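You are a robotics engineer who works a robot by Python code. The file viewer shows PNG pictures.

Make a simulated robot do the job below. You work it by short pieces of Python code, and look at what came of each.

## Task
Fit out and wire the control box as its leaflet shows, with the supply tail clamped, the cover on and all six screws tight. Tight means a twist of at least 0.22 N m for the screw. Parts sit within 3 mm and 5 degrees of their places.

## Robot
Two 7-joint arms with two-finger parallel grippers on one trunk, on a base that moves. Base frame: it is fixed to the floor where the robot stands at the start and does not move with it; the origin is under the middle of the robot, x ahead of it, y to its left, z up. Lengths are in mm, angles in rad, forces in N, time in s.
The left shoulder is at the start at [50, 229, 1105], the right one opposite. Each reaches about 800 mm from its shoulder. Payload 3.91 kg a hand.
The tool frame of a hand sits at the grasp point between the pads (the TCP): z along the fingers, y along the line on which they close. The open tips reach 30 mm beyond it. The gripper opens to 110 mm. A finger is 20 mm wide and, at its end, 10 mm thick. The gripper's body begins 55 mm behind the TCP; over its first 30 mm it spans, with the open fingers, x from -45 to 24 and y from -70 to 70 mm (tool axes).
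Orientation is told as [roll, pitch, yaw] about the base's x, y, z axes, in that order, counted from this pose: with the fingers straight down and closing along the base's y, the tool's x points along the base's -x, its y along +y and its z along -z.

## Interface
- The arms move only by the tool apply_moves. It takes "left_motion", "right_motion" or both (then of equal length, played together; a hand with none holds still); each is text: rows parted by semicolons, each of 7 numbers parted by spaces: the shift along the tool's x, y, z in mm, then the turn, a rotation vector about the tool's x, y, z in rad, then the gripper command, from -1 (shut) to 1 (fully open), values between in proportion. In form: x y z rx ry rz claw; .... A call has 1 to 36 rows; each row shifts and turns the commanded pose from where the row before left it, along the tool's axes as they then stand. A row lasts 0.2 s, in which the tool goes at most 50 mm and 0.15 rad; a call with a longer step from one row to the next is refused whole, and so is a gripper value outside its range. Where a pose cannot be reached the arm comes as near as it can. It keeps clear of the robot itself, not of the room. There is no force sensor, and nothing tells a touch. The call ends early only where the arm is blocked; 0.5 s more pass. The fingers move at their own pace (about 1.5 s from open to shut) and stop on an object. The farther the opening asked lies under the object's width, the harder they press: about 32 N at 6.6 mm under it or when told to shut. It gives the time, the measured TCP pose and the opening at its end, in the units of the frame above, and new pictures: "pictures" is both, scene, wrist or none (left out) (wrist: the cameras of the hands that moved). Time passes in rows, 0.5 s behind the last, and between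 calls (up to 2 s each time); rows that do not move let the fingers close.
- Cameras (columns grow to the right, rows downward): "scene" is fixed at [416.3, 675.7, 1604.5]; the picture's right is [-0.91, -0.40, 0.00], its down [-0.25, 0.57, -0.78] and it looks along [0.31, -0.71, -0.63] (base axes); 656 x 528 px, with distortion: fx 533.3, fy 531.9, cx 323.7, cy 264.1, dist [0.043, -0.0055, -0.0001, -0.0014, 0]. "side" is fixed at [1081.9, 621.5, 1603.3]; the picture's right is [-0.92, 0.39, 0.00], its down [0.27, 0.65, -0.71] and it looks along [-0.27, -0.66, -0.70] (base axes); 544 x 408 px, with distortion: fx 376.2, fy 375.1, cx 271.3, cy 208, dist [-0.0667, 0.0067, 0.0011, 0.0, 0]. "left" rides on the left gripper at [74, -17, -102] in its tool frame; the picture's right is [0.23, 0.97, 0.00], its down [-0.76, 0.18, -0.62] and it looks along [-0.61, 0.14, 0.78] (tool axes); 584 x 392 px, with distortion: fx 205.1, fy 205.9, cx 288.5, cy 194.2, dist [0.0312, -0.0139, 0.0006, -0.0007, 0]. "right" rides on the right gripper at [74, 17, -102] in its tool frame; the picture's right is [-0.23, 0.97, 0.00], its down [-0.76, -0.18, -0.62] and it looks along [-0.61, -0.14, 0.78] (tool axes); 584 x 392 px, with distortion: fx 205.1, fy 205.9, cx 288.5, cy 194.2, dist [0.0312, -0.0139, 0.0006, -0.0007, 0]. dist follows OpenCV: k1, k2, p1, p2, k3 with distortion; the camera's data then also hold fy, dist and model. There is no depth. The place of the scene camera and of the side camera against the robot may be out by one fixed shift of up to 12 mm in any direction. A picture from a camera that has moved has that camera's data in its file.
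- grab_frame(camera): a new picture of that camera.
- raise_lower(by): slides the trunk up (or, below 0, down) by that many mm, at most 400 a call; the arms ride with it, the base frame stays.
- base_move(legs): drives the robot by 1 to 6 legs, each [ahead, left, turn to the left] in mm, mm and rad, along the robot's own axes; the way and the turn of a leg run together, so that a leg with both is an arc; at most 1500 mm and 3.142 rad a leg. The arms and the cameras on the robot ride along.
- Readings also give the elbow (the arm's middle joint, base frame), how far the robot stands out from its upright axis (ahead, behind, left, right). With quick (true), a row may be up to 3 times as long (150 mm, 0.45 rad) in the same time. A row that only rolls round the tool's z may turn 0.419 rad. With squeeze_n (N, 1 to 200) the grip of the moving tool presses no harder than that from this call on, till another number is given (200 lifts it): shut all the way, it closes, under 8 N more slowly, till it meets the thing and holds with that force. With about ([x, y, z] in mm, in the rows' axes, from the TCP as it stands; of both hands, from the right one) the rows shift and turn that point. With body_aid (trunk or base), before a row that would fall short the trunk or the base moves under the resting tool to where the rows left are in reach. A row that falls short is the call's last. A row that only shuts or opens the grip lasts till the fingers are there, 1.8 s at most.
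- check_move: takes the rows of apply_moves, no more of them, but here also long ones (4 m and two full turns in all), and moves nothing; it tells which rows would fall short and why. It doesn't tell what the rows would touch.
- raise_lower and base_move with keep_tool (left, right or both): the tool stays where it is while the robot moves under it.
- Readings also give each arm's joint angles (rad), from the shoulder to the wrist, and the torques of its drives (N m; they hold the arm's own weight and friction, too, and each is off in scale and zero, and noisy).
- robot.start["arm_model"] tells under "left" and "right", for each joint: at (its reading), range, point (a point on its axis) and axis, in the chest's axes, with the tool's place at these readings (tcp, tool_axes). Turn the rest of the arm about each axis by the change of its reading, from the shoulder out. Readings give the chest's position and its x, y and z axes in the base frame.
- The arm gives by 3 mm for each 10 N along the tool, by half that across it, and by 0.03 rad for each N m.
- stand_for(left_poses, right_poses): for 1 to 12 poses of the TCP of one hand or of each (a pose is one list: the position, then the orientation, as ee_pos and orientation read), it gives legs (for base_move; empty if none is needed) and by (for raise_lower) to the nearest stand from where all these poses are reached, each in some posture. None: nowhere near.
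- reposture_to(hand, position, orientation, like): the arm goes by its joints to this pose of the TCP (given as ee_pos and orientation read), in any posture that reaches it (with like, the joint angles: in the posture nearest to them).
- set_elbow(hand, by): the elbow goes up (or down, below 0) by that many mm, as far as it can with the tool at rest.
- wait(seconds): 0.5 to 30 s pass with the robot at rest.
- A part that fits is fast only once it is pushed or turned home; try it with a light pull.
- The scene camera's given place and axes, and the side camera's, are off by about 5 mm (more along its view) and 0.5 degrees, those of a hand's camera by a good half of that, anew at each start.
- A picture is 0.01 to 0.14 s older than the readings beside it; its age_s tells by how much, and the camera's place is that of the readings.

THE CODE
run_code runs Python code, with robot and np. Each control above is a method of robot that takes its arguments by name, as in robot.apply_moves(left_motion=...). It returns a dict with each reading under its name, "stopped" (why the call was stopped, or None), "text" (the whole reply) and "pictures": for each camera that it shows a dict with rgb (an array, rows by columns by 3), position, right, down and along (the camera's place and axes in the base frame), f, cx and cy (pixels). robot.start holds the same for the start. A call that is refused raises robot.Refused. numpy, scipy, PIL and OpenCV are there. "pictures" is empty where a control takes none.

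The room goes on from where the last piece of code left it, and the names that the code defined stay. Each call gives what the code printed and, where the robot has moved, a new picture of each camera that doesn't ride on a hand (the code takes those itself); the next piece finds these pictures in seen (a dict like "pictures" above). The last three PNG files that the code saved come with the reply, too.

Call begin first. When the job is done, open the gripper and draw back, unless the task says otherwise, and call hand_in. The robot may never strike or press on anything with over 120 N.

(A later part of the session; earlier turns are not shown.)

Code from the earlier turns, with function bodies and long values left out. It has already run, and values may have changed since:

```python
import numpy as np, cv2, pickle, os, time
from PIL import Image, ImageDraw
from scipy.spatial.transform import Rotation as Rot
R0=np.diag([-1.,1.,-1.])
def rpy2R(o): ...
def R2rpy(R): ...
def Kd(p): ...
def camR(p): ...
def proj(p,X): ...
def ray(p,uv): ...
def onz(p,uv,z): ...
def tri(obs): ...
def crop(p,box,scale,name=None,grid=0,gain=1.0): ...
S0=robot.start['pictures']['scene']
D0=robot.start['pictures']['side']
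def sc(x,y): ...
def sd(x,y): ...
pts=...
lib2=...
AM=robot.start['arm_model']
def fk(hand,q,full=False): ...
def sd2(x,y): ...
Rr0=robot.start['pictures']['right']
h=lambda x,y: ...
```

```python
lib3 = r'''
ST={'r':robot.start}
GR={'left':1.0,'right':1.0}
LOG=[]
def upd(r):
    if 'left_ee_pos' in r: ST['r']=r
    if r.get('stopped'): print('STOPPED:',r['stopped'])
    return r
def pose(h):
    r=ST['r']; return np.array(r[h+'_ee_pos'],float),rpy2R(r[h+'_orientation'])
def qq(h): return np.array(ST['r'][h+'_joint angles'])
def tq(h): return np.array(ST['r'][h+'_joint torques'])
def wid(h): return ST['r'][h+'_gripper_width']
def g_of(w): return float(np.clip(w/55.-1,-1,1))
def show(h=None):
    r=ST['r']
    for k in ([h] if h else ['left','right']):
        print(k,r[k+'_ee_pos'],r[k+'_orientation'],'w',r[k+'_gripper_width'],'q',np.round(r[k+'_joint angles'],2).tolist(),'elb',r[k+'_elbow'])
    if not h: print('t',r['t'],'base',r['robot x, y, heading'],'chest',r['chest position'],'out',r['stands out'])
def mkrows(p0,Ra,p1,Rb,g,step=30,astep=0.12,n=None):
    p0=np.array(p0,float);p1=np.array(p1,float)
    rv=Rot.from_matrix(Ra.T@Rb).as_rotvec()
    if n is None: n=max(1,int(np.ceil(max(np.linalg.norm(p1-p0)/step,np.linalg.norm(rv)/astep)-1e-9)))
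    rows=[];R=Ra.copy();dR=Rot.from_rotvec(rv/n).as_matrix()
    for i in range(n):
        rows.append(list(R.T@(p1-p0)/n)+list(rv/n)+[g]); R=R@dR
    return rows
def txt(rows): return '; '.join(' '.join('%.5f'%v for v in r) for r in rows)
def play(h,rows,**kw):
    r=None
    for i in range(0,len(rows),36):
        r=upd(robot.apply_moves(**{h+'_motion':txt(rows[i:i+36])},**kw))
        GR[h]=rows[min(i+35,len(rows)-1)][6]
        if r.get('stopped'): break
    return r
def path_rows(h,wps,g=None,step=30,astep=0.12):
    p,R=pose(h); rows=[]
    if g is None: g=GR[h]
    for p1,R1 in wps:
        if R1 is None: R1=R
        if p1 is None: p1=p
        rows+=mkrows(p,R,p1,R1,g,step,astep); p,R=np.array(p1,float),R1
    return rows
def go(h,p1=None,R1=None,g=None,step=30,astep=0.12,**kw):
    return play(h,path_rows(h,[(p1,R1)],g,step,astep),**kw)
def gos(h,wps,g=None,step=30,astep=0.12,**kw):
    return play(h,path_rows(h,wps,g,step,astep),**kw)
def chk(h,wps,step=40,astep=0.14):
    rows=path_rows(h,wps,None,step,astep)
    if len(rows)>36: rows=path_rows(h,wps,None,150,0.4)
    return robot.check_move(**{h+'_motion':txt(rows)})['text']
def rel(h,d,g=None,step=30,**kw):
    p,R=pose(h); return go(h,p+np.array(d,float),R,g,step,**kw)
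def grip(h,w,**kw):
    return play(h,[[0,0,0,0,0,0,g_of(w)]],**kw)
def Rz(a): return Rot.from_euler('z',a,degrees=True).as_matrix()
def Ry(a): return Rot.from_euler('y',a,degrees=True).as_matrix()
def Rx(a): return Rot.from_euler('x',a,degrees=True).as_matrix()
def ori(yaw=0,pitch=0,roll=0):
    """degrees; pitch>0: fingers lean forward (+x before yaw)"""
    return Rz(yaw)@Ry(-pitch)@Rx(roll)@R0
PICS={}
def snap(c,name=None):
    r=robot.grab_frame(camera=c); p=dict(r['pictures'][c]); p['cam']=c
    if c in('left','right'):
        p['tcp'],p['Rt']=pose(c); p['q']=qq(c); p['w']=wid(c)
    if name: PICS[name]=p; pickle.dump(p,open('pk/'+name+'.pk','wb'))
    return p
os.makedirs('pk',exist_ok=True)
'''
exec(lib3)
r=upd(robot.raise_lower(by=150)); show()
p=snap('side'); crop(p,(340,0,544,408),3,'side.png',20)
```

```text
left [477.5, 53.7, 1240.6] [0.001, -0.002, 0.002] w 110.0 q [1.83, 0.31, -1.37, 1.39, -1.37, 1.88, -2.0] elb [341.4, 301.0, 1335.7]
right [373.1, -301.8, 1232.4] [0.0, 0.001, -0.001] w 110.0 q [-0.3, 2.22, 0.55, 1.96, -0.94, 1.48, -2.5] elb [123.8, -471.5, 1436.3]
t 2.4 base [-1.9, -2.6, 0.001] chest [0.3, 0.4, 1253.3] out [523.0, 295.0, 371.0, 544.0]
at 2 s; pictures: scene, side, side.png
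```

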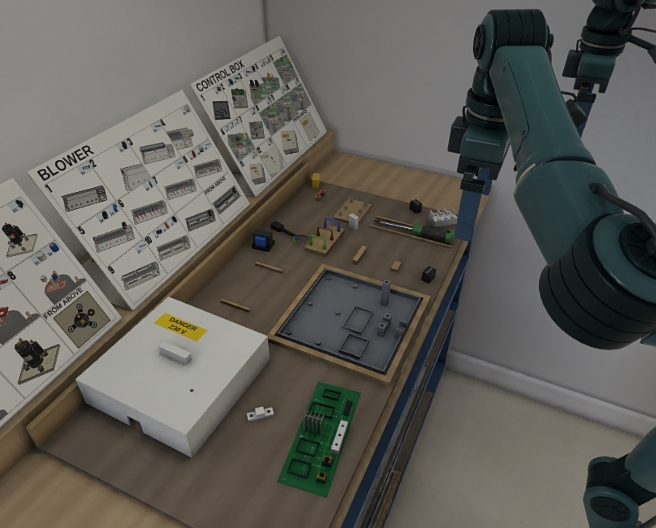

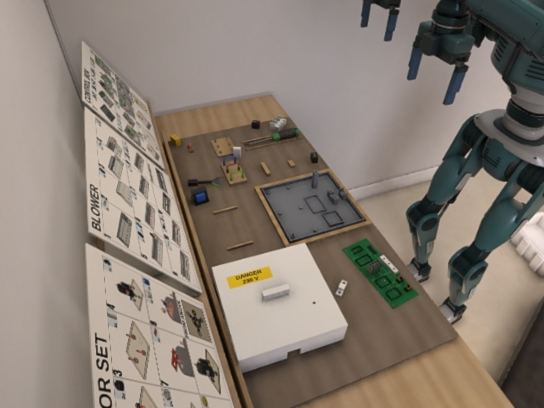

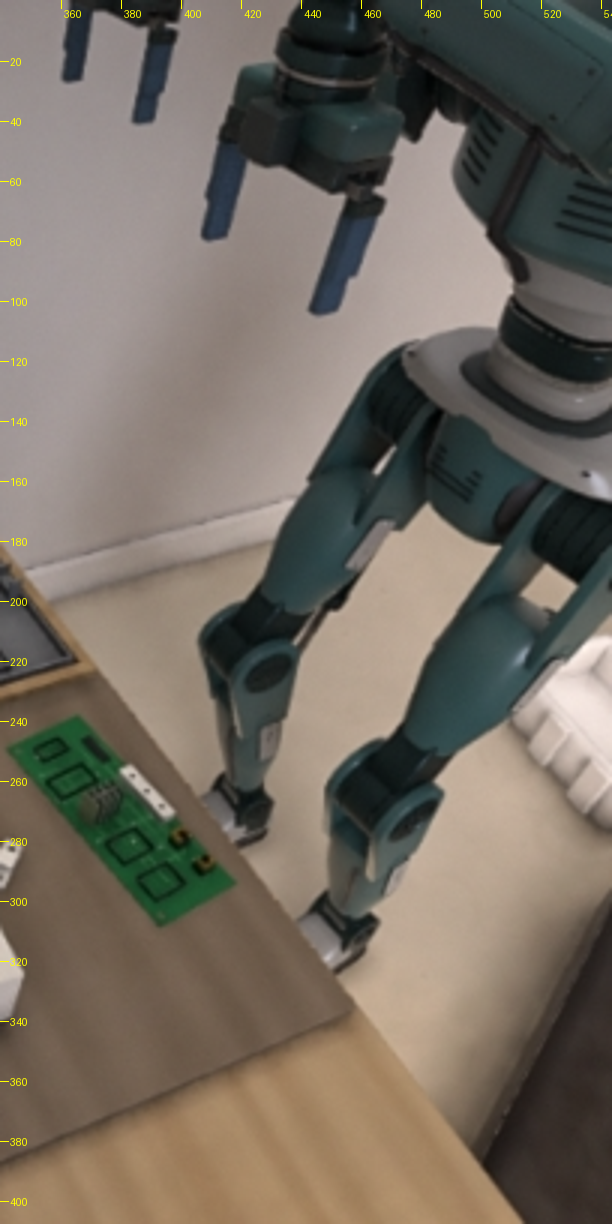

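```python
S1=seen['scene'];D1=seen['side']
print('knee disc',tri([(S1,(608,513)),(D1,(478,273))]))
lib4=r'''
def chest():
    r=ST['r']; return np.array(r['chest position'],float),np.array(r['chest axes'],float).T
def ik(h,p,R,q0,ch=None,it=80,center=0.02):
    c,C=ch if ch is not None else chest()
    pt=C.T@(np.array(p,float)-c); Rt=C.T@R
    rg=np.array(AM[h]['range']); q=np.clip(np.array(q0,float),rg[:,0],rg[:,1]); mid=rg.mean(1); hw=(rg[:,1]-rg[:,0])/2
    for k in range(it):
        pos,Rc,P,A=fk(h,q,True)
        e=np.r_[(pt-pos)/300,Rot.from_matrix(Rt@Rc.T).as_rotvec()]
        if np.linalg.norm(e)<1e-4 and k>10: break
        J=np.vstack([np.cross(A,pos-P).T/300,A.T])
        Ji=J.T@np.linalg.inv(J@J.T+1e-3*np.eye(6))
        dq=Ji@e
        if k<it-15: dq+=(np.eye(7)-Ji@J)@(-center*10*((q-mid)/hw)**3)
        n=np.abs(dq).max()
        if n>.4: dq*=.4/n
        q=np.clip(q+dq,rg[:,0],rg[:,1])
    pos,Rc,P,A=fk(h,q,True)
    err=np.linalg.norm(pt-pos)+300*np.linalg.norm(Rot.from_matrix(Rt@Rc.T).as_rotvec())
    marg=np.minimum(q-rg[:,0],rg[:,1]-q)
    return q,err,marg,c+C@P[3]
def mkch(x,y,hd,z): return np.array([x,y,z],float),Rz(hd)
def camtool(h):
    s=1 if h=='right' else -1
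    return np.array([74,17*s,-102.])
'''
exec(lib4)
for ch in [mkch(250,-150,0,1250),mkch(250,-200,25,1250),mkch(250,-200,25,1150),mkch(250,-250,45,1200)]:
    print(ch[0])
    for p,R in [([1000,-350,1060],ori(0,45)),([1000,-640,1100],ori(0,45)),([960,-500,1000],ori(0,45)),([965,-200,870],ori(0)),([965,-517,870],ori(0)),([930,-460,870],ori(0))]:
        q,e,m,el=ik('right',p,R,qq('right'),ch); print(' ',p,round(e,1),q.round(2),m.min().round(2),el.round())
```

```text
knee disc (array([209.51031382, 187.51250757, 720.28247826]), [59.19, 29.64])
[ 250. -150. 1250.]
  [1000, -350, 1060] 266.3 [-1.15  2.57  0.81  1.07 -1.72  0.52 -2.11] 0.0 [ 550. -536. 1346.]
  [1000, -640, 1100] 422.3 [-1.15  2.39  1.25  0.57 -0.97  0.76 -3.  ] 0.0 [ 521. -577. 1341.]
  [960, -500, 1000] 156.5 [-1.15  2.57  0.45  1.08 -1.35  0.17 -2.44] 0.0 [ 549. -541. 1341.]
  [965, -200, 870] 664.0 [-1.15  2.57  0.79  0.81 -0.87  0.91 -2.57] 0.0 [ 550. -536. 1346.]
  [965, -517, 870] 553.0 [-1.15  2.57  0.74  0.51 -0.62  1.11 -3.  ] 0.0 [ 550. -537. 1345.]
  [930, -460, 870] 533.2 [-1.15  2.57  0.63  0.59 -0.62  1.01 -3.  ] 0.0 [ 550. -538. 1344.]
[ 250. -200. 1250.]
  [1000, -350, 1060] 0.0 [-0.97  2.38  0.35  1.48 -2.02  0.52 -1.61] 0.18 [ 661. -491. 1364.]
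  [1000, -640, 1100] 8.8 [ 0.97  1.46 -0.93  1.13 -1.72  0.8  -3.  ] 0.0 [ 565. -644. 1232.]
  [960, -500, 1000] 0.0 [-0.85  1.97  0.18  1.55 -2.35  0.39 -1.67] 0.3 [ 608. -599. 1317.]
  [965, -200, 870] 440.1 [-1.15  2.57  0.52  0.74 -0.59  0.91 -2.64] 0.0 [ 686. -426. 1342.]
  [965, -517, 870] 400.3 [-1.15  2.29  0.48  0.65 -0.51  1.   -3.  ] 0.0 [ 669. -509. 1319.]
  [930, -460, 870] 230.2 [-1.15  2.39  0.25  0.96 -0.5   0.8  -3.  ] 0.0 [ 677. -484. 1326.]
[ 250. -200. 1150.]
  [1000, -350, 1060] 0.0 [-0.76  2.36  0.39  1.48 -1.72  0.66 -1.97] 0.21 [ 634. -510. 1301.]
  [1000, -640, 1100] 21.9 [-0.43  1.82  0.37  1.08 -1.38  0.83 -3.  ] 0.0 [ 565. -635. 1218.]
  [960, -500, 1000] 0.0 [-0.43  2.07 -0.07  1.63 -1.89  0.45 -2.06] 0.5 [ 579. -601. 1274.]
  [965, -200, 870] 287.4 [-1.15  2.57  0.61  0.77 -0.72  1.11 -2.59] 0.0 [ 686. -425. 1243.]
  [965, -517, 870] 192.7 [-1.15  2.27  0.47  0.7  -0.68  1.15 -3.  ] 0.0 [ 668. -512. 1218.]
  [930, -460, 870] 38.2 [-1.15  2.3   0.37  1.04 -0.78  1.   -2.91] 0.0 [ 670. -507. 1219.]
[ 250. -250. 1200.]
  [1000, -350, 1060] 0.0 [-0.17  1.99 -0.22  1.76 -2.09  0.78 -1.71] 0.57 [ 677. -549. 1318.]
  [1000, -640, 1100] 15.5 [-0.94  1.12  1.45  1.38 -2.01  1.17 -3.  ] 0.0 [ 584. -646. 1128.]
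  [960, -500, 1000] 0.0 [ 0.58  2.02 -1.2   1.83 -2.32  0.48 -1.73] 0.54 [ 608. -622. 1303.]
  [965, -200, 870] 151.6 [-1.15  2.51  0.25  0.98 -0.52  0.87 -2.57] 0.0 [ 743. -335. 1285.]
  [965, -517, 870] 0.0 [ 0.46  1.46 -0.82  1.   -1.45  1.21 -2.88] 0.12 [ 688. -570. 1163.]
  [930, -460, 870] 0.0 [ 0.31  1.53 -0.73  1.3  -1.49  1.15 -2.62] 0.38 [ 681. -580. 1180.]
at 2 s; pictures: none, as the robot has not moved
```

```python
def ony(p,uv,y):
    v=ray(p,uv)[0]; return p['position']+v*(y-p['position'][1])/v[1]
for y in (-180,-150,-120,-90): print('R',y,ony(D1,(406,214),y).round(),ony(D0,(389,223),y).round())
for y in (180,150,120,90): print('L',y,ony(D1,(448.5,262),y).round(),ony(D0,(432,277),y).round())
for y in (-180,-150,-120,-90): print('scene R',y,ony(S1,(585,490),y).round(),ony(S0,(546,490),y).round())
print(tri([(S1,(608,513)),(D1,(429,223))]),tri([(S0,(571,502)),(D0,(411,234))]))
print('hip',[ony(D1,(473,116),y).round() for y in (-200,-150,-100)])
```

```text
R -180 [ 126. -180.  473.] [ 208. -180.  450.]
R -150 [ 162. -150.  515.] [ 241. -150.  493.]
R -120 [ 198. -120.  557.] [ 273. -120.  537.]
R -90 [234. -90. 599.] [306. -90. 580.]
L 180 [289. 180. 657.] [333. 180. 601.]
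L 150 [235. 150. 593.] [282. 150. 533.]
L 120 [181. 120. 529.] [232. 120. 465.]
L 90 [127.  90. 465.] [181.  90. 397.]
scene R -180 [ 117. -180.  380.] [ 190. -180.  322.]
scene R -150 [ 127. -150.  423.] [ 198. -150.  367.]
scene R -120 [ 138. -120.  465.] [ 206. -120.  412.]
scene R -90 [148. -90. 508.] [214. -90. 457.]
(array([ 99.99388734, -70.87487343, 502.11949027]), [3.97, 1.98]) (array([159.5835775 , -91.69812986, 448.5924803 ]), [0.78, 0.41])
hip [array([ -68., -200.,  895.]), array([   2., -150.,  938.]), array([  72., -100.,  981.])]
at 2 s; pictures: none, as the robot has not moved
```

```python
def best(h,p,R,ch=None,n=14,seeds=None,verbose=False):
    rs=np.random.RandomState(0); out=[]
    S=[np.array([1.3,0.6,-1.0,1.5,-1.2,1.5,j]) for j in(-2,0,2)]+[np.array([1.0,1.0,-0.5,1.2,-1.2,1.2,j]) for j in(-2,0,2)] if seeds is None else seeds
    for s in S:
        q,e,m,el=ik(h,p,R,s,ch)
        out.append((e>1,-m.min(),e,q,el))
    out.sort(key=lambda t:(t[0],t[1] if not t[0] else t[2]))
    return out[0][3],out[0][2],-out[0][1],out[0][4]
p,R=pose('right')
tgt=np.array([400,-200,1180.])
q,e,m,el=best('right',tgt,ori(0)); print(q.round(2),e,m,el)
q0=qq('right'); c,C=chest()
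for s in np.linspace(0,1,8):
    pos,Rt,P,A=fk('right',q0+(q-q0)*s,True); print((c+pos).round(),(c+P[3]).round())
```

```text
[ 1.88  0.89 -1.56  1.97 -1.29  1.73 -2.03] 0.00011615564864156445 0.28034297399729957 [ 251.59306647 -456.18827818 1317.82964093]
[ 374. -302. 1231.] [ 125. -469. 1436.]
[ 354. -367. 1230.] [  68. -504. 1396.]
[ 342. -393. 1205.] [  43. -528. 1337.]
[ 347. -380. 1175.] [  55. -538. 1279.]
[ 364. -337. 1157.] [  97. -535. 1239.]
[ 382. -281. 1154.] [ 157. -520. 1231.]
[ 393. -230. 1164.] [ 214. -493. 1259.]
[ 400. -200. 1180.] [ 252. -456. 1318.]
at 2 s; pictures: none, as the robot has not moved
```

```python
r=upd(robot.reposture_to(hand='right',position=[400,-200,1180],orientation=[0,0,0],like=q.tolist())); show()
r=upd(robot.base_move(legs=[[150,-190,0.0],[0,0,0.5]])); show()
```

```text
left [477.1, 54.3, 1243.0] [0.001, -0.002, 0.0] w 110.0 q [1.83, 0.31, -1.37, 1.39, -1.37, 1.88, -2.0] elb [339.5, 304.7, 1335.2]
right [399.5, -200.2, 1181.3] [0.001, -0.003, -0.001] w 110.0 q [1.84, 0.89, -1.51, 1.98, -1.31, 1.74, -2.02] elb [252.6, -456.2, 1310.3]
t 7.1 base [-1.9, -2.6, 0.001] chest [-0.3, 1.1, 1255.5] out [523.0, 295.0, 371.0, 518.0]
left [544.7, 78.5, 1241.0] [0.001, 0.001, 0.489] w 110.0 q [1.83, 0.31, -1.37, 1.39, -1.37, 1.88, -2.0] elb [305.6, 232.8, 1338.8]
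right [594.7, -183.0, 1179.3] [0.003, -0.002, 0.49] w 110.0 q [1.84, 0.89, -1.51, 1.98, -1.31, 1.74, -2.02] elb [586.1, -478.0, 1314.1]
t 10.9 base [147.2, -190.7, 0.487] chest [148.3, -194.2, 1255.2] out [523.0, 295.0, 371.0, 518.0]
at 11 s; pictures: scene, side
```

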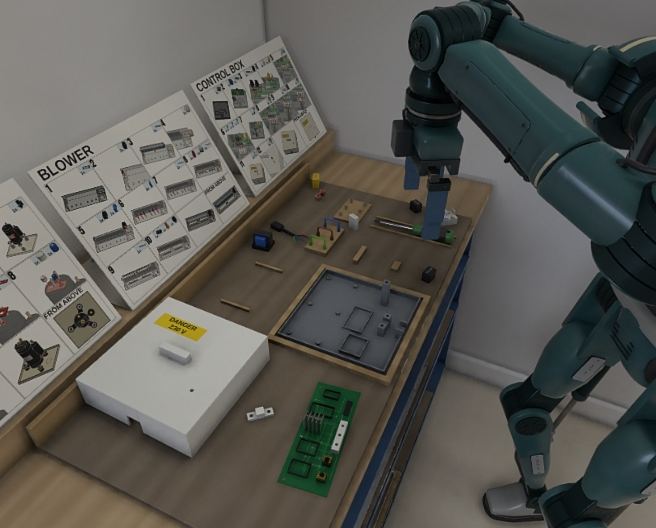

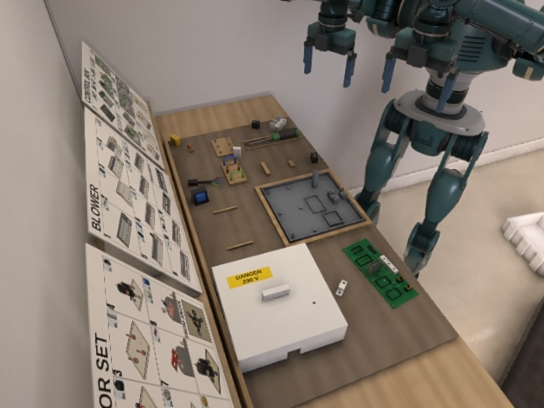

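```python
S1=seen['scene']
print('toe',onz(S1,(483,502),20),'knee',onz(S1,(500,395),520))
def drive(x,y,hd=None,**kw):
    bx,by,h=ST['r']['robot x, y, heading']
    c=ST['r']['chest position']; bx=(bx+c[0])/2; by=(by+c[1])/2
    d=Rz(np.degrees(h)).T@np.array([x-bx,y-by,0]); legs=[]
    if np.linalg.norm(d)>3: legs.append([float(d[0]),float(d[1]),0.0])
    if hd is not None and abs(np.radians(hd)-h)>0.01: legs.append([0.0,0.0,float(np.radians(hd)-h)])
    return upd(robot.base_move(legs=legs,**kw))
r=drive(265,-230); show()
```

```text
toe [ 305.10256974 -263.73980505   20.        ] knee [ 352.72247153 -256.43479508  520.        ]
STOPPED: stopped in leg 1: the robot was blocked (the scanner: something stands in the base's way); the commanded pose is now the measured one
left [642.0, 47.8, 1241.9] [-0.003, 0.0, 0.487] w 110.0 q [1.83, 0.31, -1.37, 1.39, -1.37, 1.88, -2.0] elb [400.7, 207.1, 1336.4]
right [691.8, -213.9, 1179.4] [0.004, -0.002, 0.487] w 110.0 q [1.84, 0.89, -1.51, 1.98, -1.31, 1.74, -2.02] elb [683.1, -511.1, 1312.1]
t 16.1 base [242.1, -221.6, 0.487] chest [245.4, -224.5, 1255.1] out [523.0, 295.0, 371.0, 518.0]
at 16 s; pictures: scene, side
```

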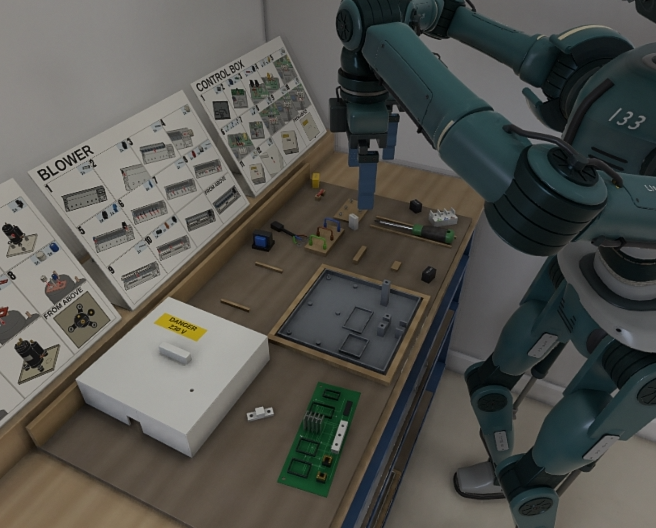

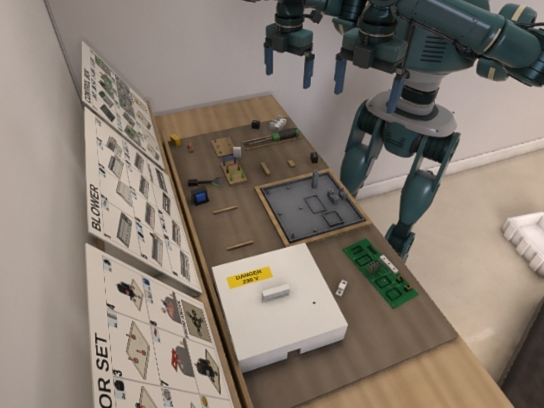

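```python
LTL=np.array([1191.1,-319.5,1156.2]);LTR=np.array([1174.6,-726.9,1159.4]);LBL=np.array([1037.4,-303.8,902.6]);LBR=np.array([1025.6,-711.8,890.5])
Lu=(LTR+LBR-LTL-LBL)/2; Lv=(LBL+LBR-LTL-LTR)/2; LC=(LTL+LTR+LBL+LBR)/4
Lw,Lh=np.linalg.norm(Lu),np.linalg.norm(Lv); Lu/=Lw; Lv/=Lh; Ln=np.cross(Lv,Lu); Ln/=np.linalg.norm(Ln); print(Lw,Lh,Ln)
Rl=ori(-2,60)
tg=LC+Ln*170-Lv*40
print(tg); print(chk('right',[([750,-400,1200],ori(0,30)),(tg,Rl)]))
```

```text
407.9697476529356 302.31696115170257 [-0.86439491  0.02451884  0.50221535]
[ 980.25320476 -513.36939432 1147.11797984]
every row is in reach
at 16 s; pictures: scene, side
```

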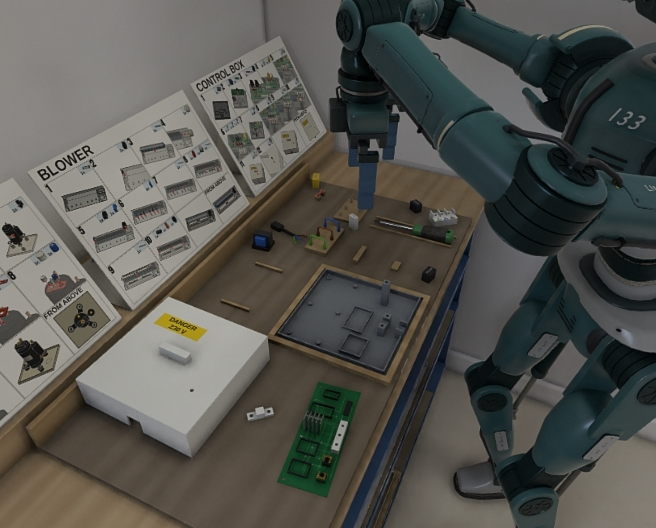

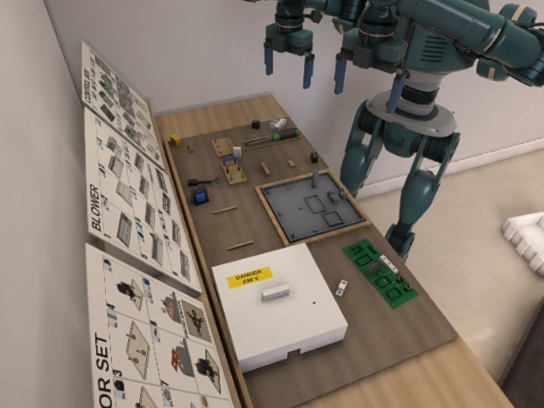

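```python
go('right',[830,-300,1200],ori(5,55)); show('right')
r=upd(robot.set_elbow(hand='right',by=-200)); show('right')
```

```text
right [830.6, -299.3, 1200.8] [-0.003, -0.965, 0.093] w 110.0 q [1.77, 1.27, -1.59, 2.26, -2.36, 1.48, -1.76] elb [628.1, -609.1, 1278.9]
right [830.7, -299.4, 1201.1] [0.0, -0.962, 0.088] w 110.0 q [0.67, 0.72, -0.19, 2.25, -2.81, 1.91, -2.42] elb [631.9, -501.1, 1081.3]
at 21 s; pictures: scene, side
```

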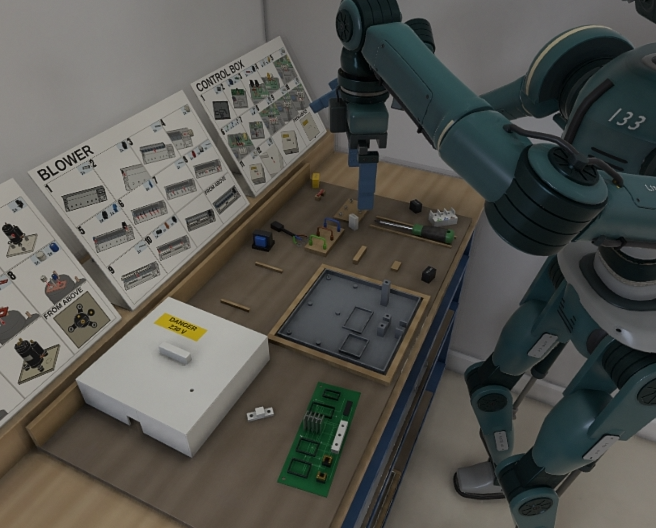

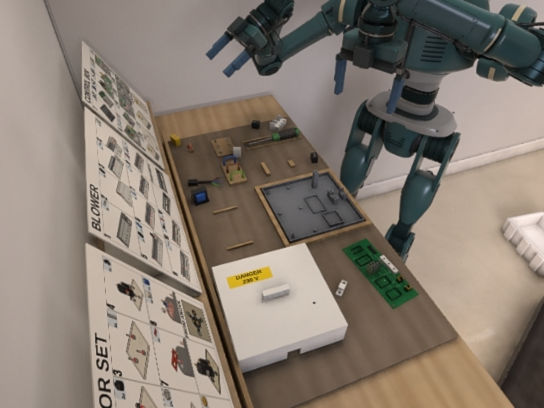

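```python
go('right',[930,-400,1180],Rl); show('right')
if ST['r']['right_elbow'][1]>-600:
    go('right',tg+[0,40,20],Rl); show('right')
p=snap('right','leaf0')
def rect(p,O,U,V,w,h,s,name=None,gain=1.0):
    """orthoview: origin O, right U, down V, w x h mm, s px/mm"""
    a,b=np.meshgrid((np.arange(int(w*s))+.5)/s,(np.arange(int(h*s))+.5)/s)
    X=np.array(O,float)+a.reshape(-1,1)*np.array(U,float)+b.reshape(-1,1)*np.array(V,float)
    uv=proj(p,X); Xc=(X-p['position'])@camR(p)
    bad=(Xc[:,2]<=1)|(np.hypot(Xc[:,0],Xc[:,1])>1.9*Xc[:,2]); uv[bad]=-100
    im=cv2.remap(p['rgb'],uv[:,0].reshape(a.shape).astype(np.float32),uv[:,1].reshape(a.shape).astype(np.float32),cv2.INTER_CUBIC)
    im=np.clip(im*float(gain),0,255).astype(np.uint8)
    if name: Image.fromarray(im).save(name)
    return im
LO=LC-Lu*Lw/2-Lv*Lh/2
rect(p,LO-Lu*20-Lv*20,Lu,Lv,Lw+40,Lh+40,3,'a.png')
crop(p,(0,0,584,392),2,'b.png');
```

```text
right [930.7, -401.7, 1180.0] [-0.007, -1.046, -0.026] w 110.0 q [0.48, 1.1, -0.15, 1.98, -2.68, 1.4, -2.28] elb [596.8, -607.5, 1137.7]
at 22 s; pictures: scene, side, a.png, b.png
```

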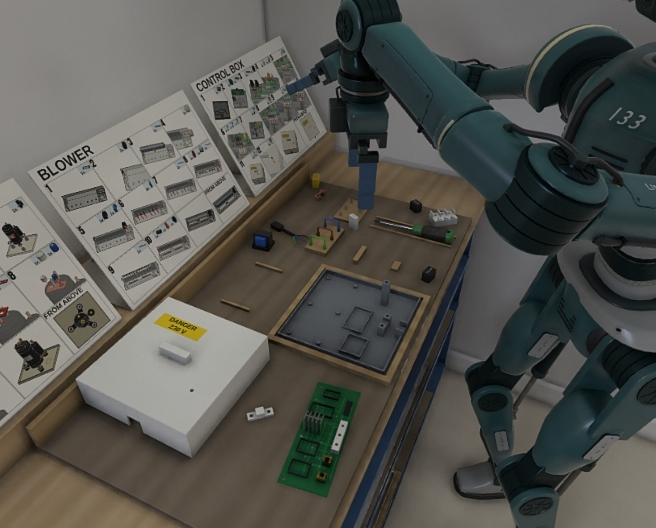

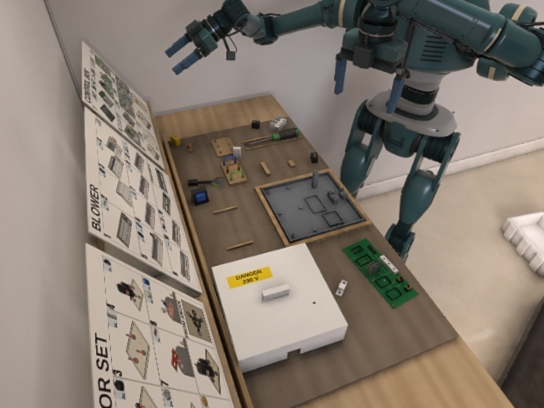

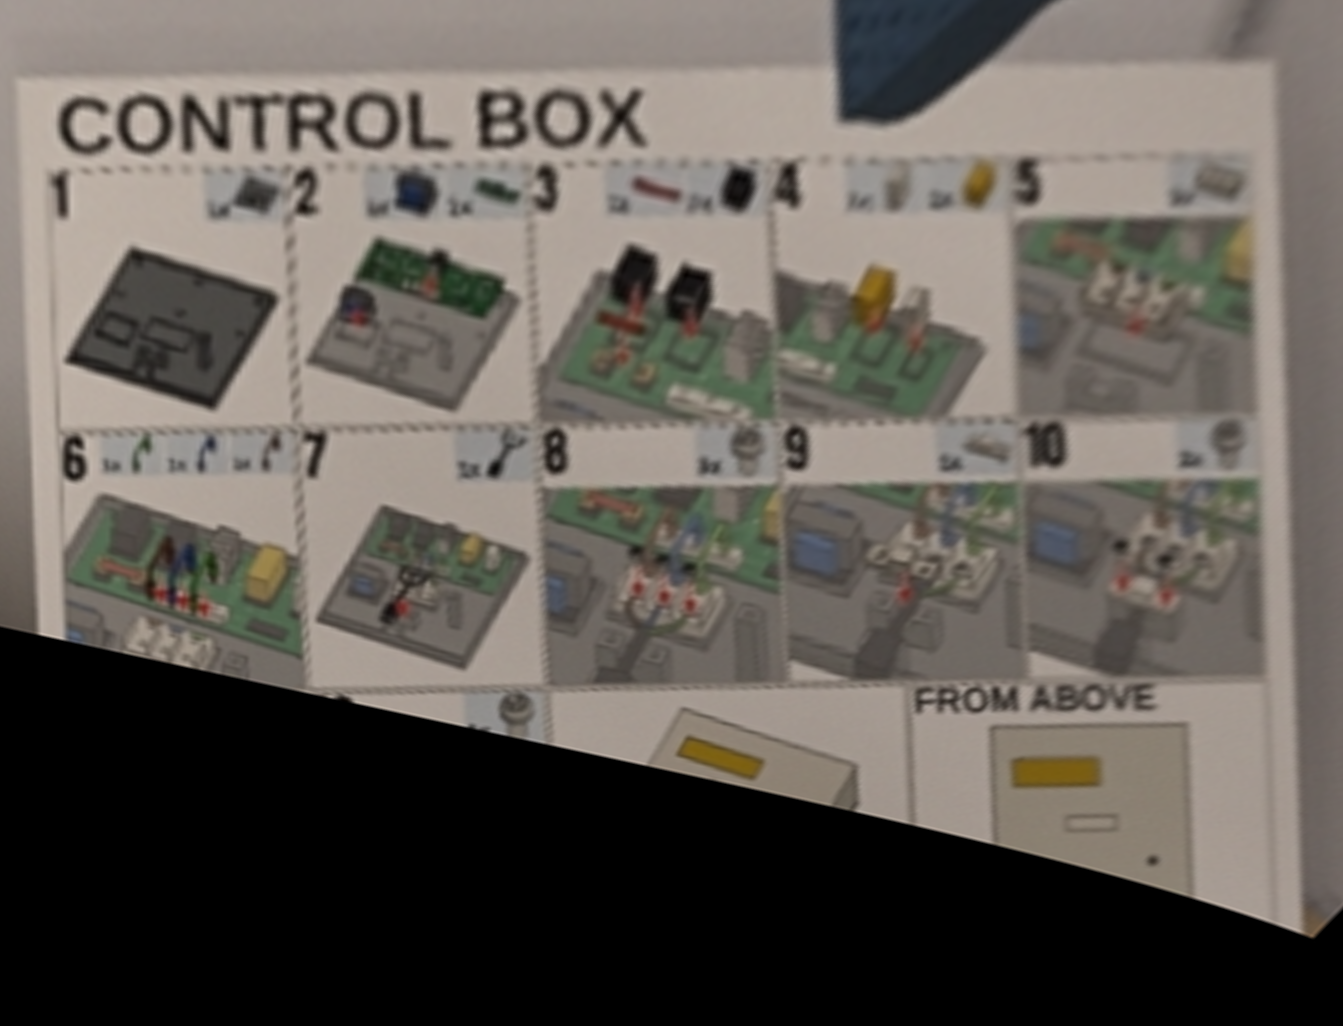

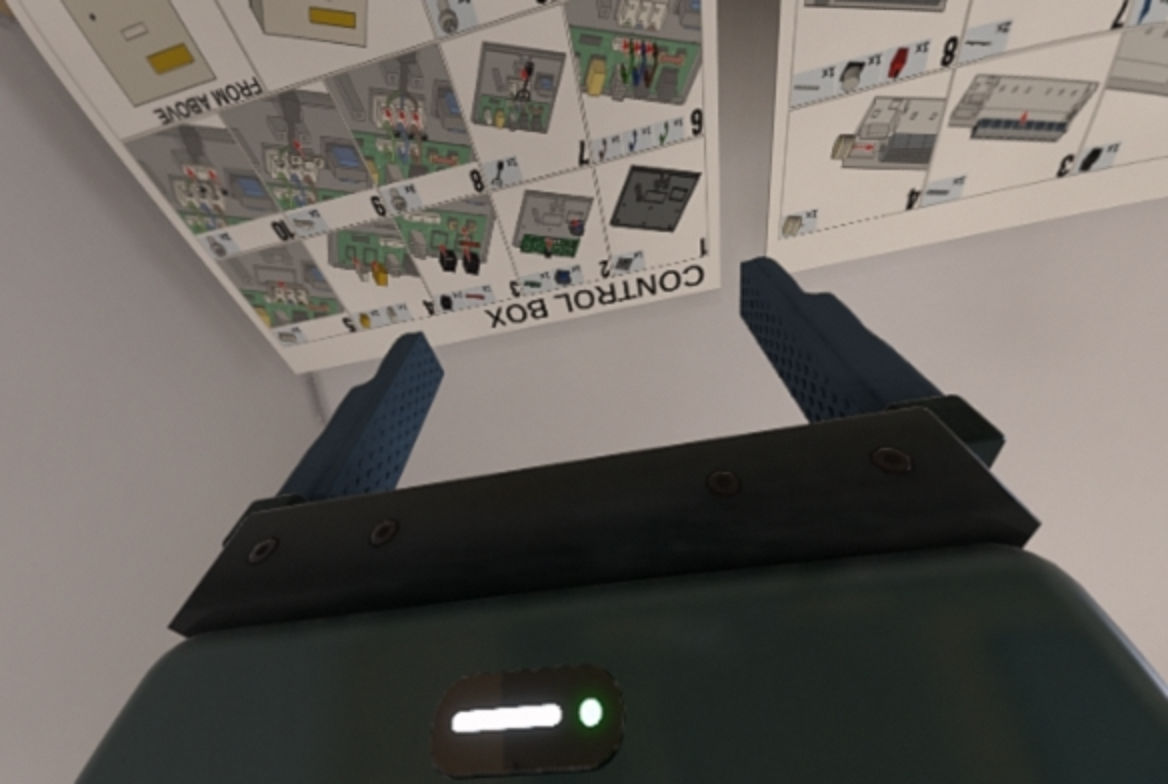

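```python
go('right',[1040,-410,1130],Rl); show('right')
p=snap('right','leaf1')
rect(p,LO-Lu*20-Lv*20,Lu,Lv,Lw+40,Lh+40,3,'a.png')
sift=cv2.SIFT_create(contrastThreshold=0.01)
def feats(p,up=2):
    g=cv2.cvtColor(p['rgb'],cv2.COLOR_RGB2GRAY); g=cv2.resize(g,None,fx=up,fy=up,interpolation=cv2.INTER_CUBIC)
    k,d=sift.detectAndCompute(g,None); return np.array([((a.pt[0]+.5)/up-.5,(a.pt[1]+.5)/up-.5) for a in k]),d
def match(pa,pb,ratio=.7):
    ka,da=feats(pa);kb,db=feats(pb)
    m=cv2.BFMatcher().knnMatch(da,db,k=2)
    return [(ka[a.queryIdx],kb[a.trainIdx]) for a,b in m if a.distance<ratio*b.distance]
M=match(PICS['leaf0'],PICS['leaf1']); XX=[]
for a,b in M:
    if np.linalg.norm(a-b)<2: continue
    X,e=tri([(PICS['leaf0'],a),(PICS['leaf1'],b)])
    if max(e)<1.5 and X[1]<-310: XX.append(X)
XX=np.array(XX); d=(XX-LC)@Ln; print(len(XX),np.percentile(d,[10,25,50,75,90]))
```

```text
right [1038.7, -407.3, 1130.4] [-0.004, -1.05, -0.033] w 110.0 q [0.72, 0.92, -0.35, 1.47, -2.77, 1.1, -2.45] elb [635.5, -552.6, 1123.2]
546 [-3.83449041 -1.3237145   0.11758821  2.15572688  4.92352513]
at 24 s; pictures: scene, side, a.png
```

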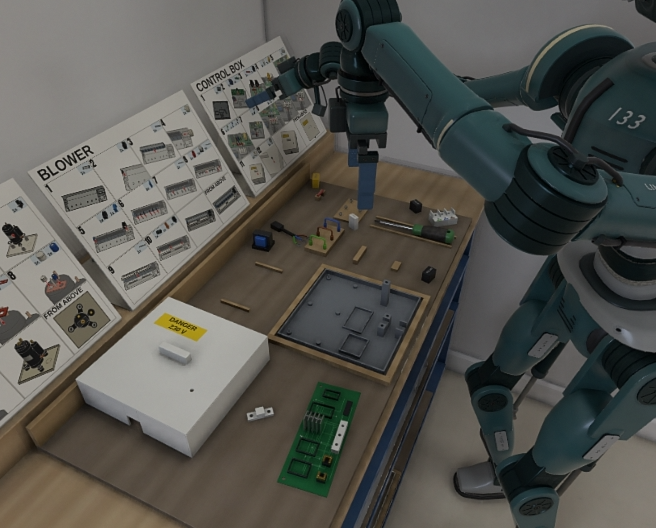

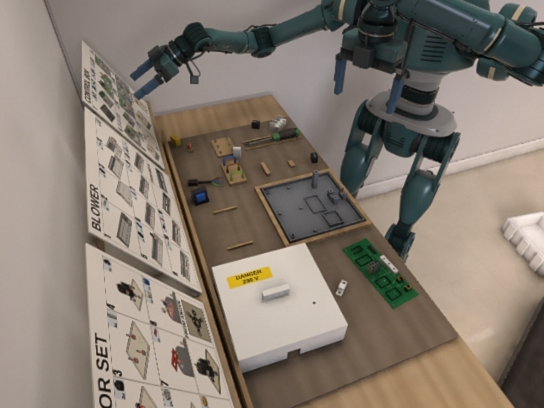

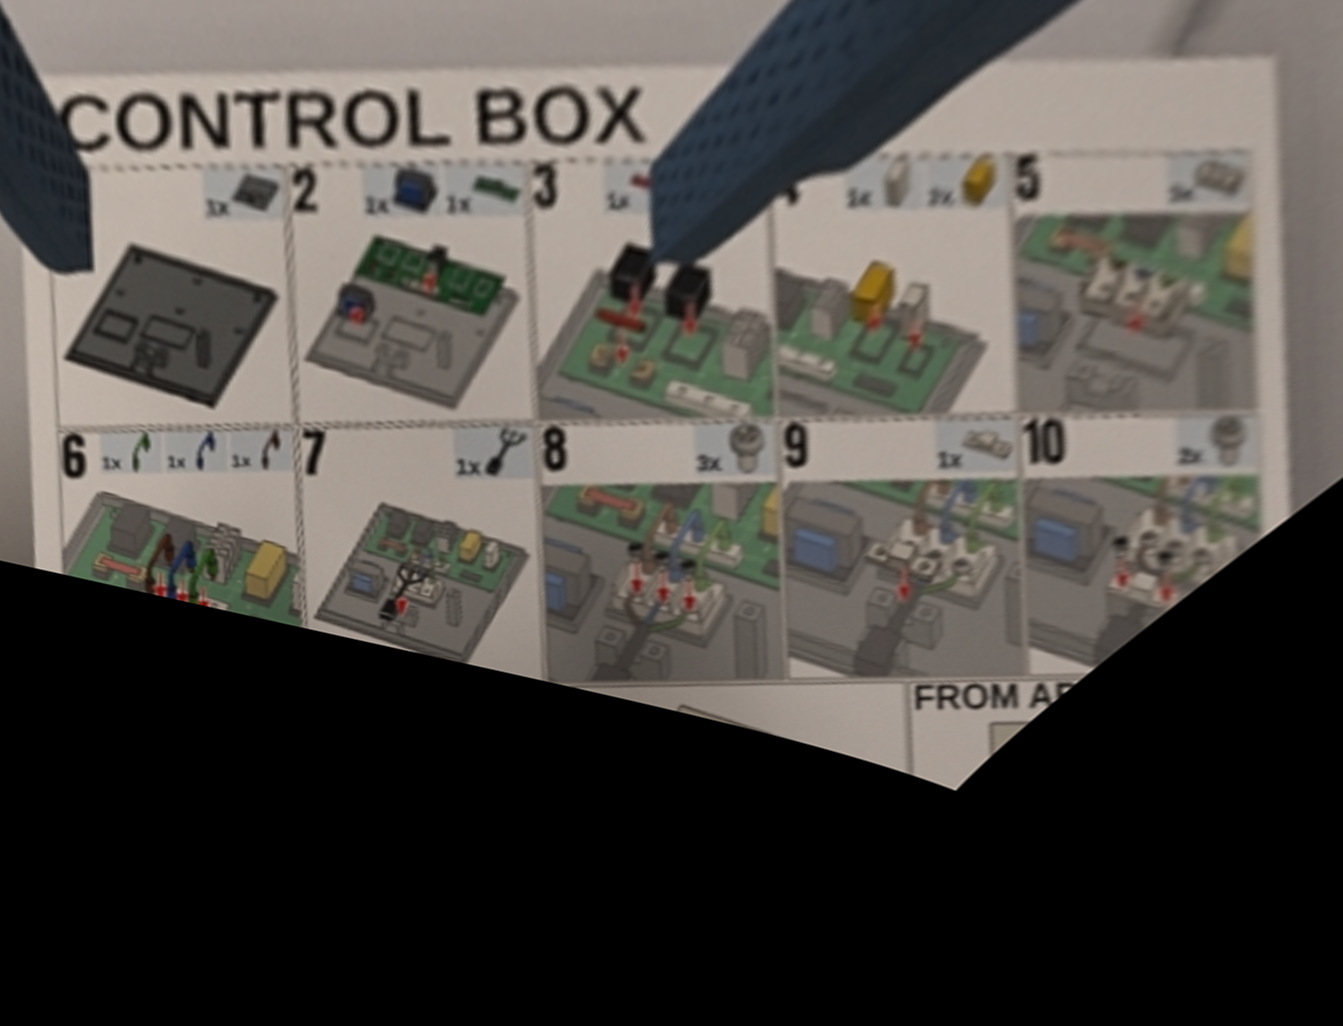

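```python
def leafshot(u,v,name,d=52):
    P=LO+Lu*u+Lv*v+Ln*d
    t=chk('right',[(P,Rl)])
    if 'every row' not in t: print(name,t); return
    go('right',P,Rl,step=20); show('right'); return snap('right',name)
leafshot(110,48,'leaf2'); leafshot(200,48,'leaf3'); leafshot(290,48,'leaf4')
rect(PICS['leaf2'],LO+Lv*25,Lu,Lv,170,100,8,'a.png',1.3)
rect(PICS['leaf3'],LO+Lv*25+Lu*150,Lu,Lv,170,100,8,'b.png',1.3)
if 'leaf4' in PICS: rect(PICS['leaf4'],LO+Lv*25+Lu*235,Lu,Lv,170,100,8,'c.png',1.3)
```

```text
right [1116.2, -426.9, 1140.7] [0.011, -1.043, -0.048] w 110.0 q [1.11, 0.88, -0.69, 0.98, -2.59, 0.86, -2.58] elb [672.6, -517.1, 1178.1]
right [1116.0, -516.0, 1144.5] [-0.003, -1.046, -0.035] w 110.0 q [1.08, 1.02, -0.67, 0.91, -2.39, 0.77, -2.78] elb [657.0, -554.2, 1188.5]
right [1110.6, -605.0, 1141.5] [0.0, -1.051, -0.032] w 110.0 q [1.55, 1.18, -1.66, 0.72, -1.59, 0.44, -3.03] elb [645.7, -587.9, 1256.8]
at 30 s; pictures: scene, side, a.png, b.png, c.png
```

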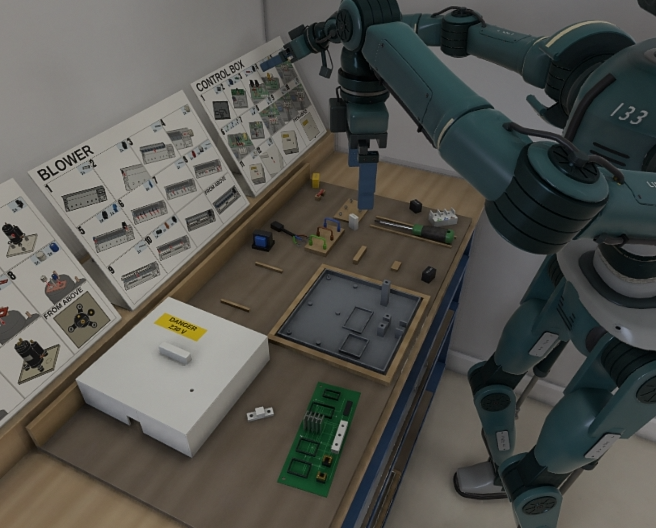

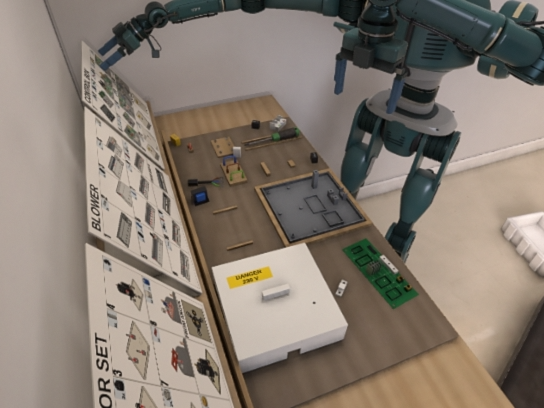

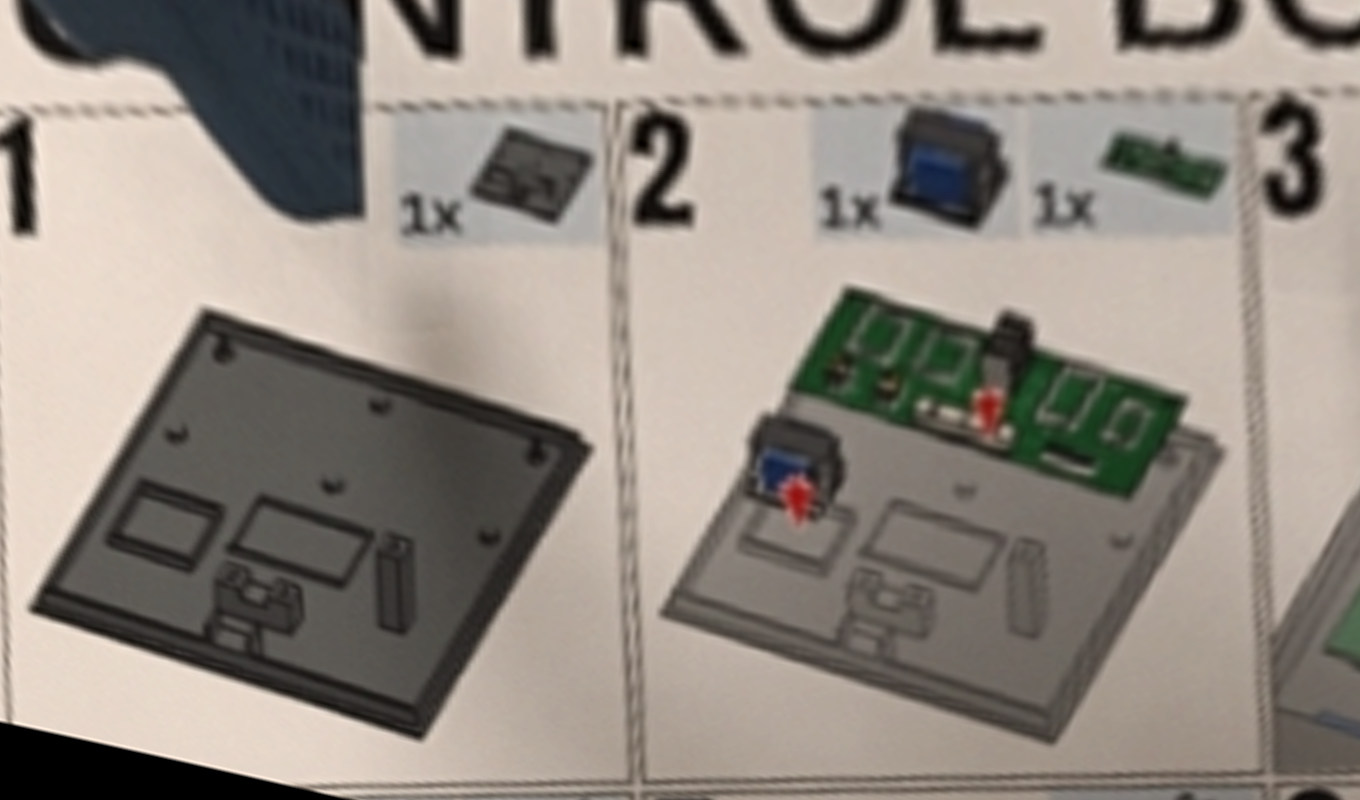

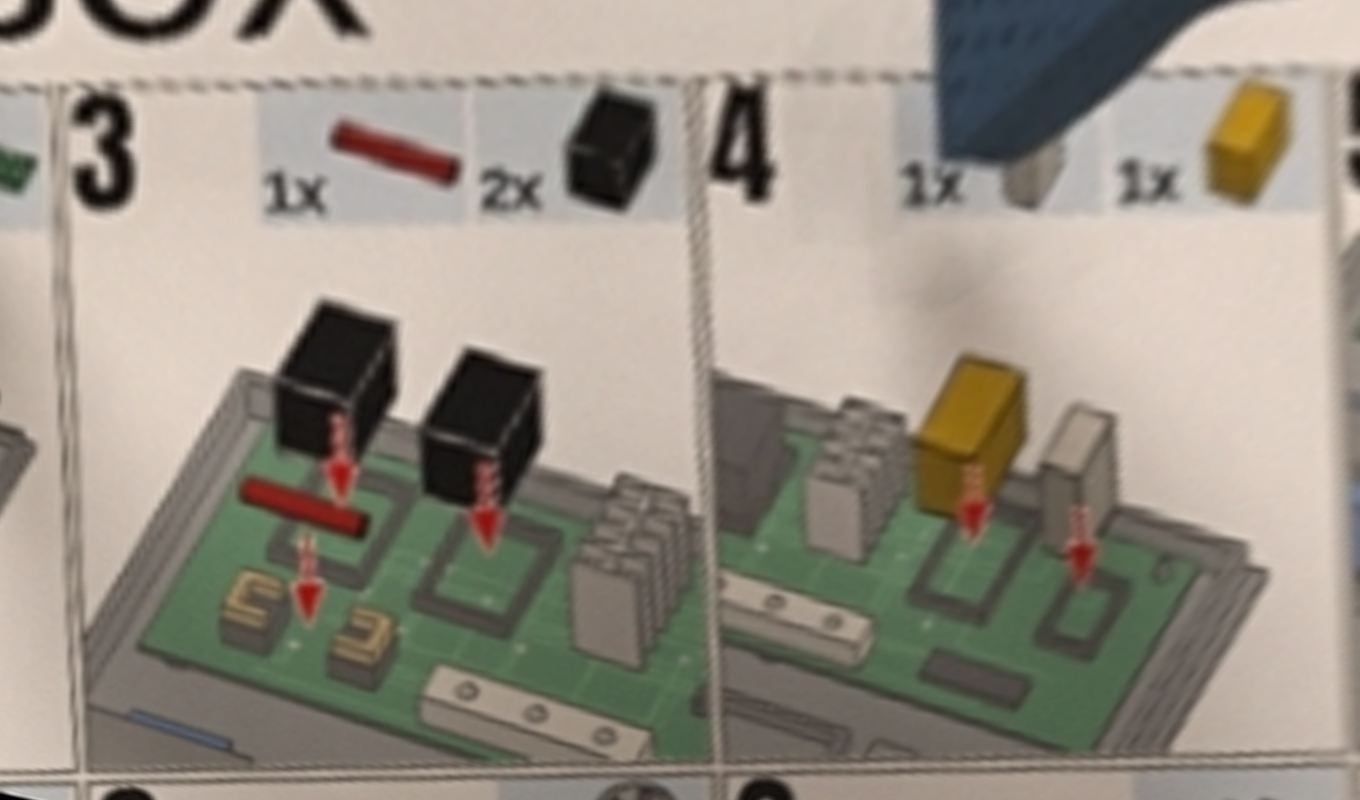

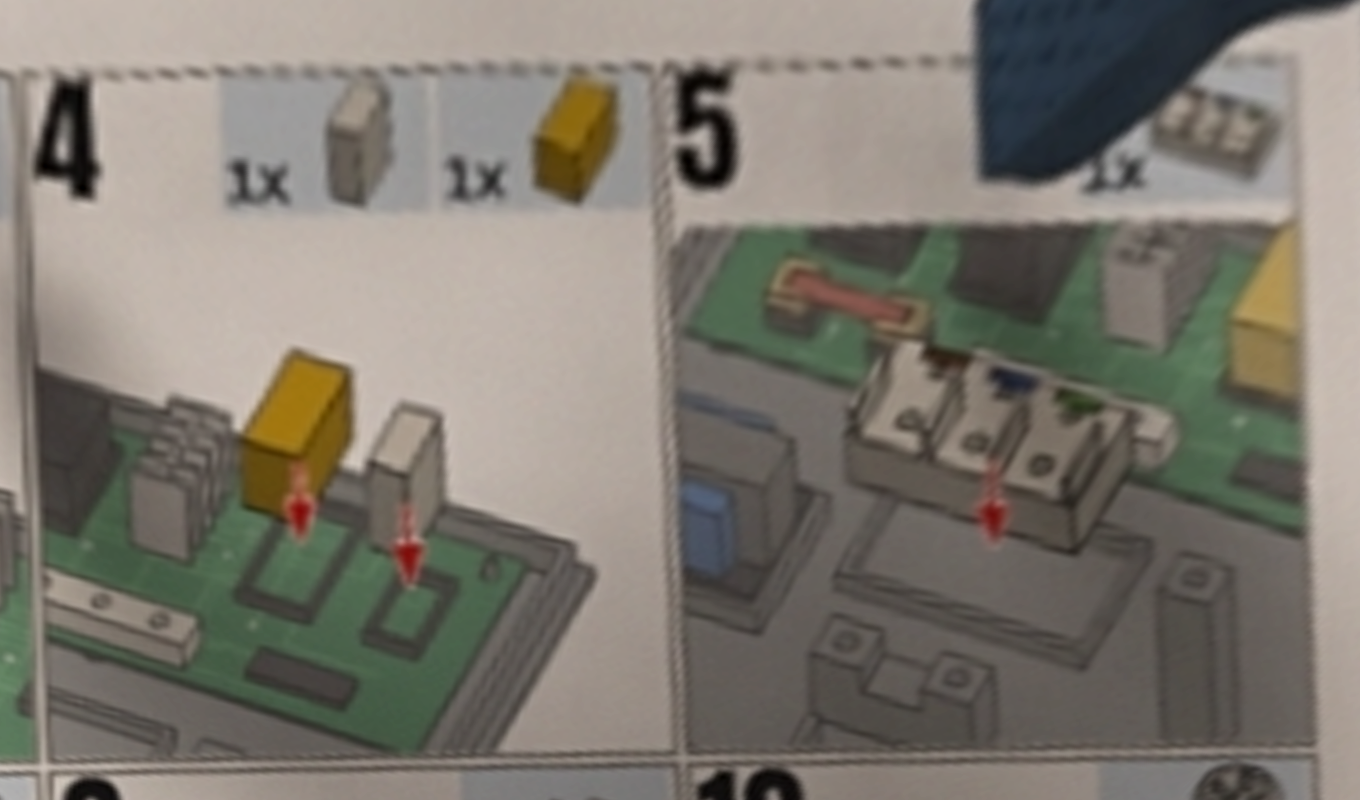

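```python
leafshot(285,130,'leaf5'); leafshot(190,130,'leaf6'); leafshot(75,128,'leaf7')
rect(PICS['leaf7'],LO+Lv*115-Lu*5,Lu,Lv,170,100,9,'a.png',1.3)
rect(PICS['leaf6'],LO+Lv*115+Lu*150,Lu,Lv,170,100,9,'b.png',1.3)
if 'leaf5' in PICS: rect(PICS['leaf5'],LO+Lv*115+Lu*235,Lu,Lv,170,100,9,'c.png',1.3)
```

```text
right [1072.2, -597.8, 1069.9] [0.0, -1.053, -0.032] w 110.0 q [1.46, 1.32, -1.76, 1.02, -2.02, 0.31, -2.48] elb [615.9, -618.8, 1242.2]
right [1071.8, -499.4, 1072.9] [-0.005, -1.044, -0.033] w 110.0 q [1.42, 1.23, -1.66, 1.19, -2.43, 0.53, -2.06] elb [636.3, -598.4, 1234.4]
right [1077.7, -387.4, 1073.9] [-0.006, -1.042, -0.035] w 110.0 q [1.46, 1.02, -1.68, 1.2, -2.56, 0.72, -1.87] elb [670.6, -548.3, 1234.4]
at 35 s; pictures: scene, side, a.png, b.png, c.png
```

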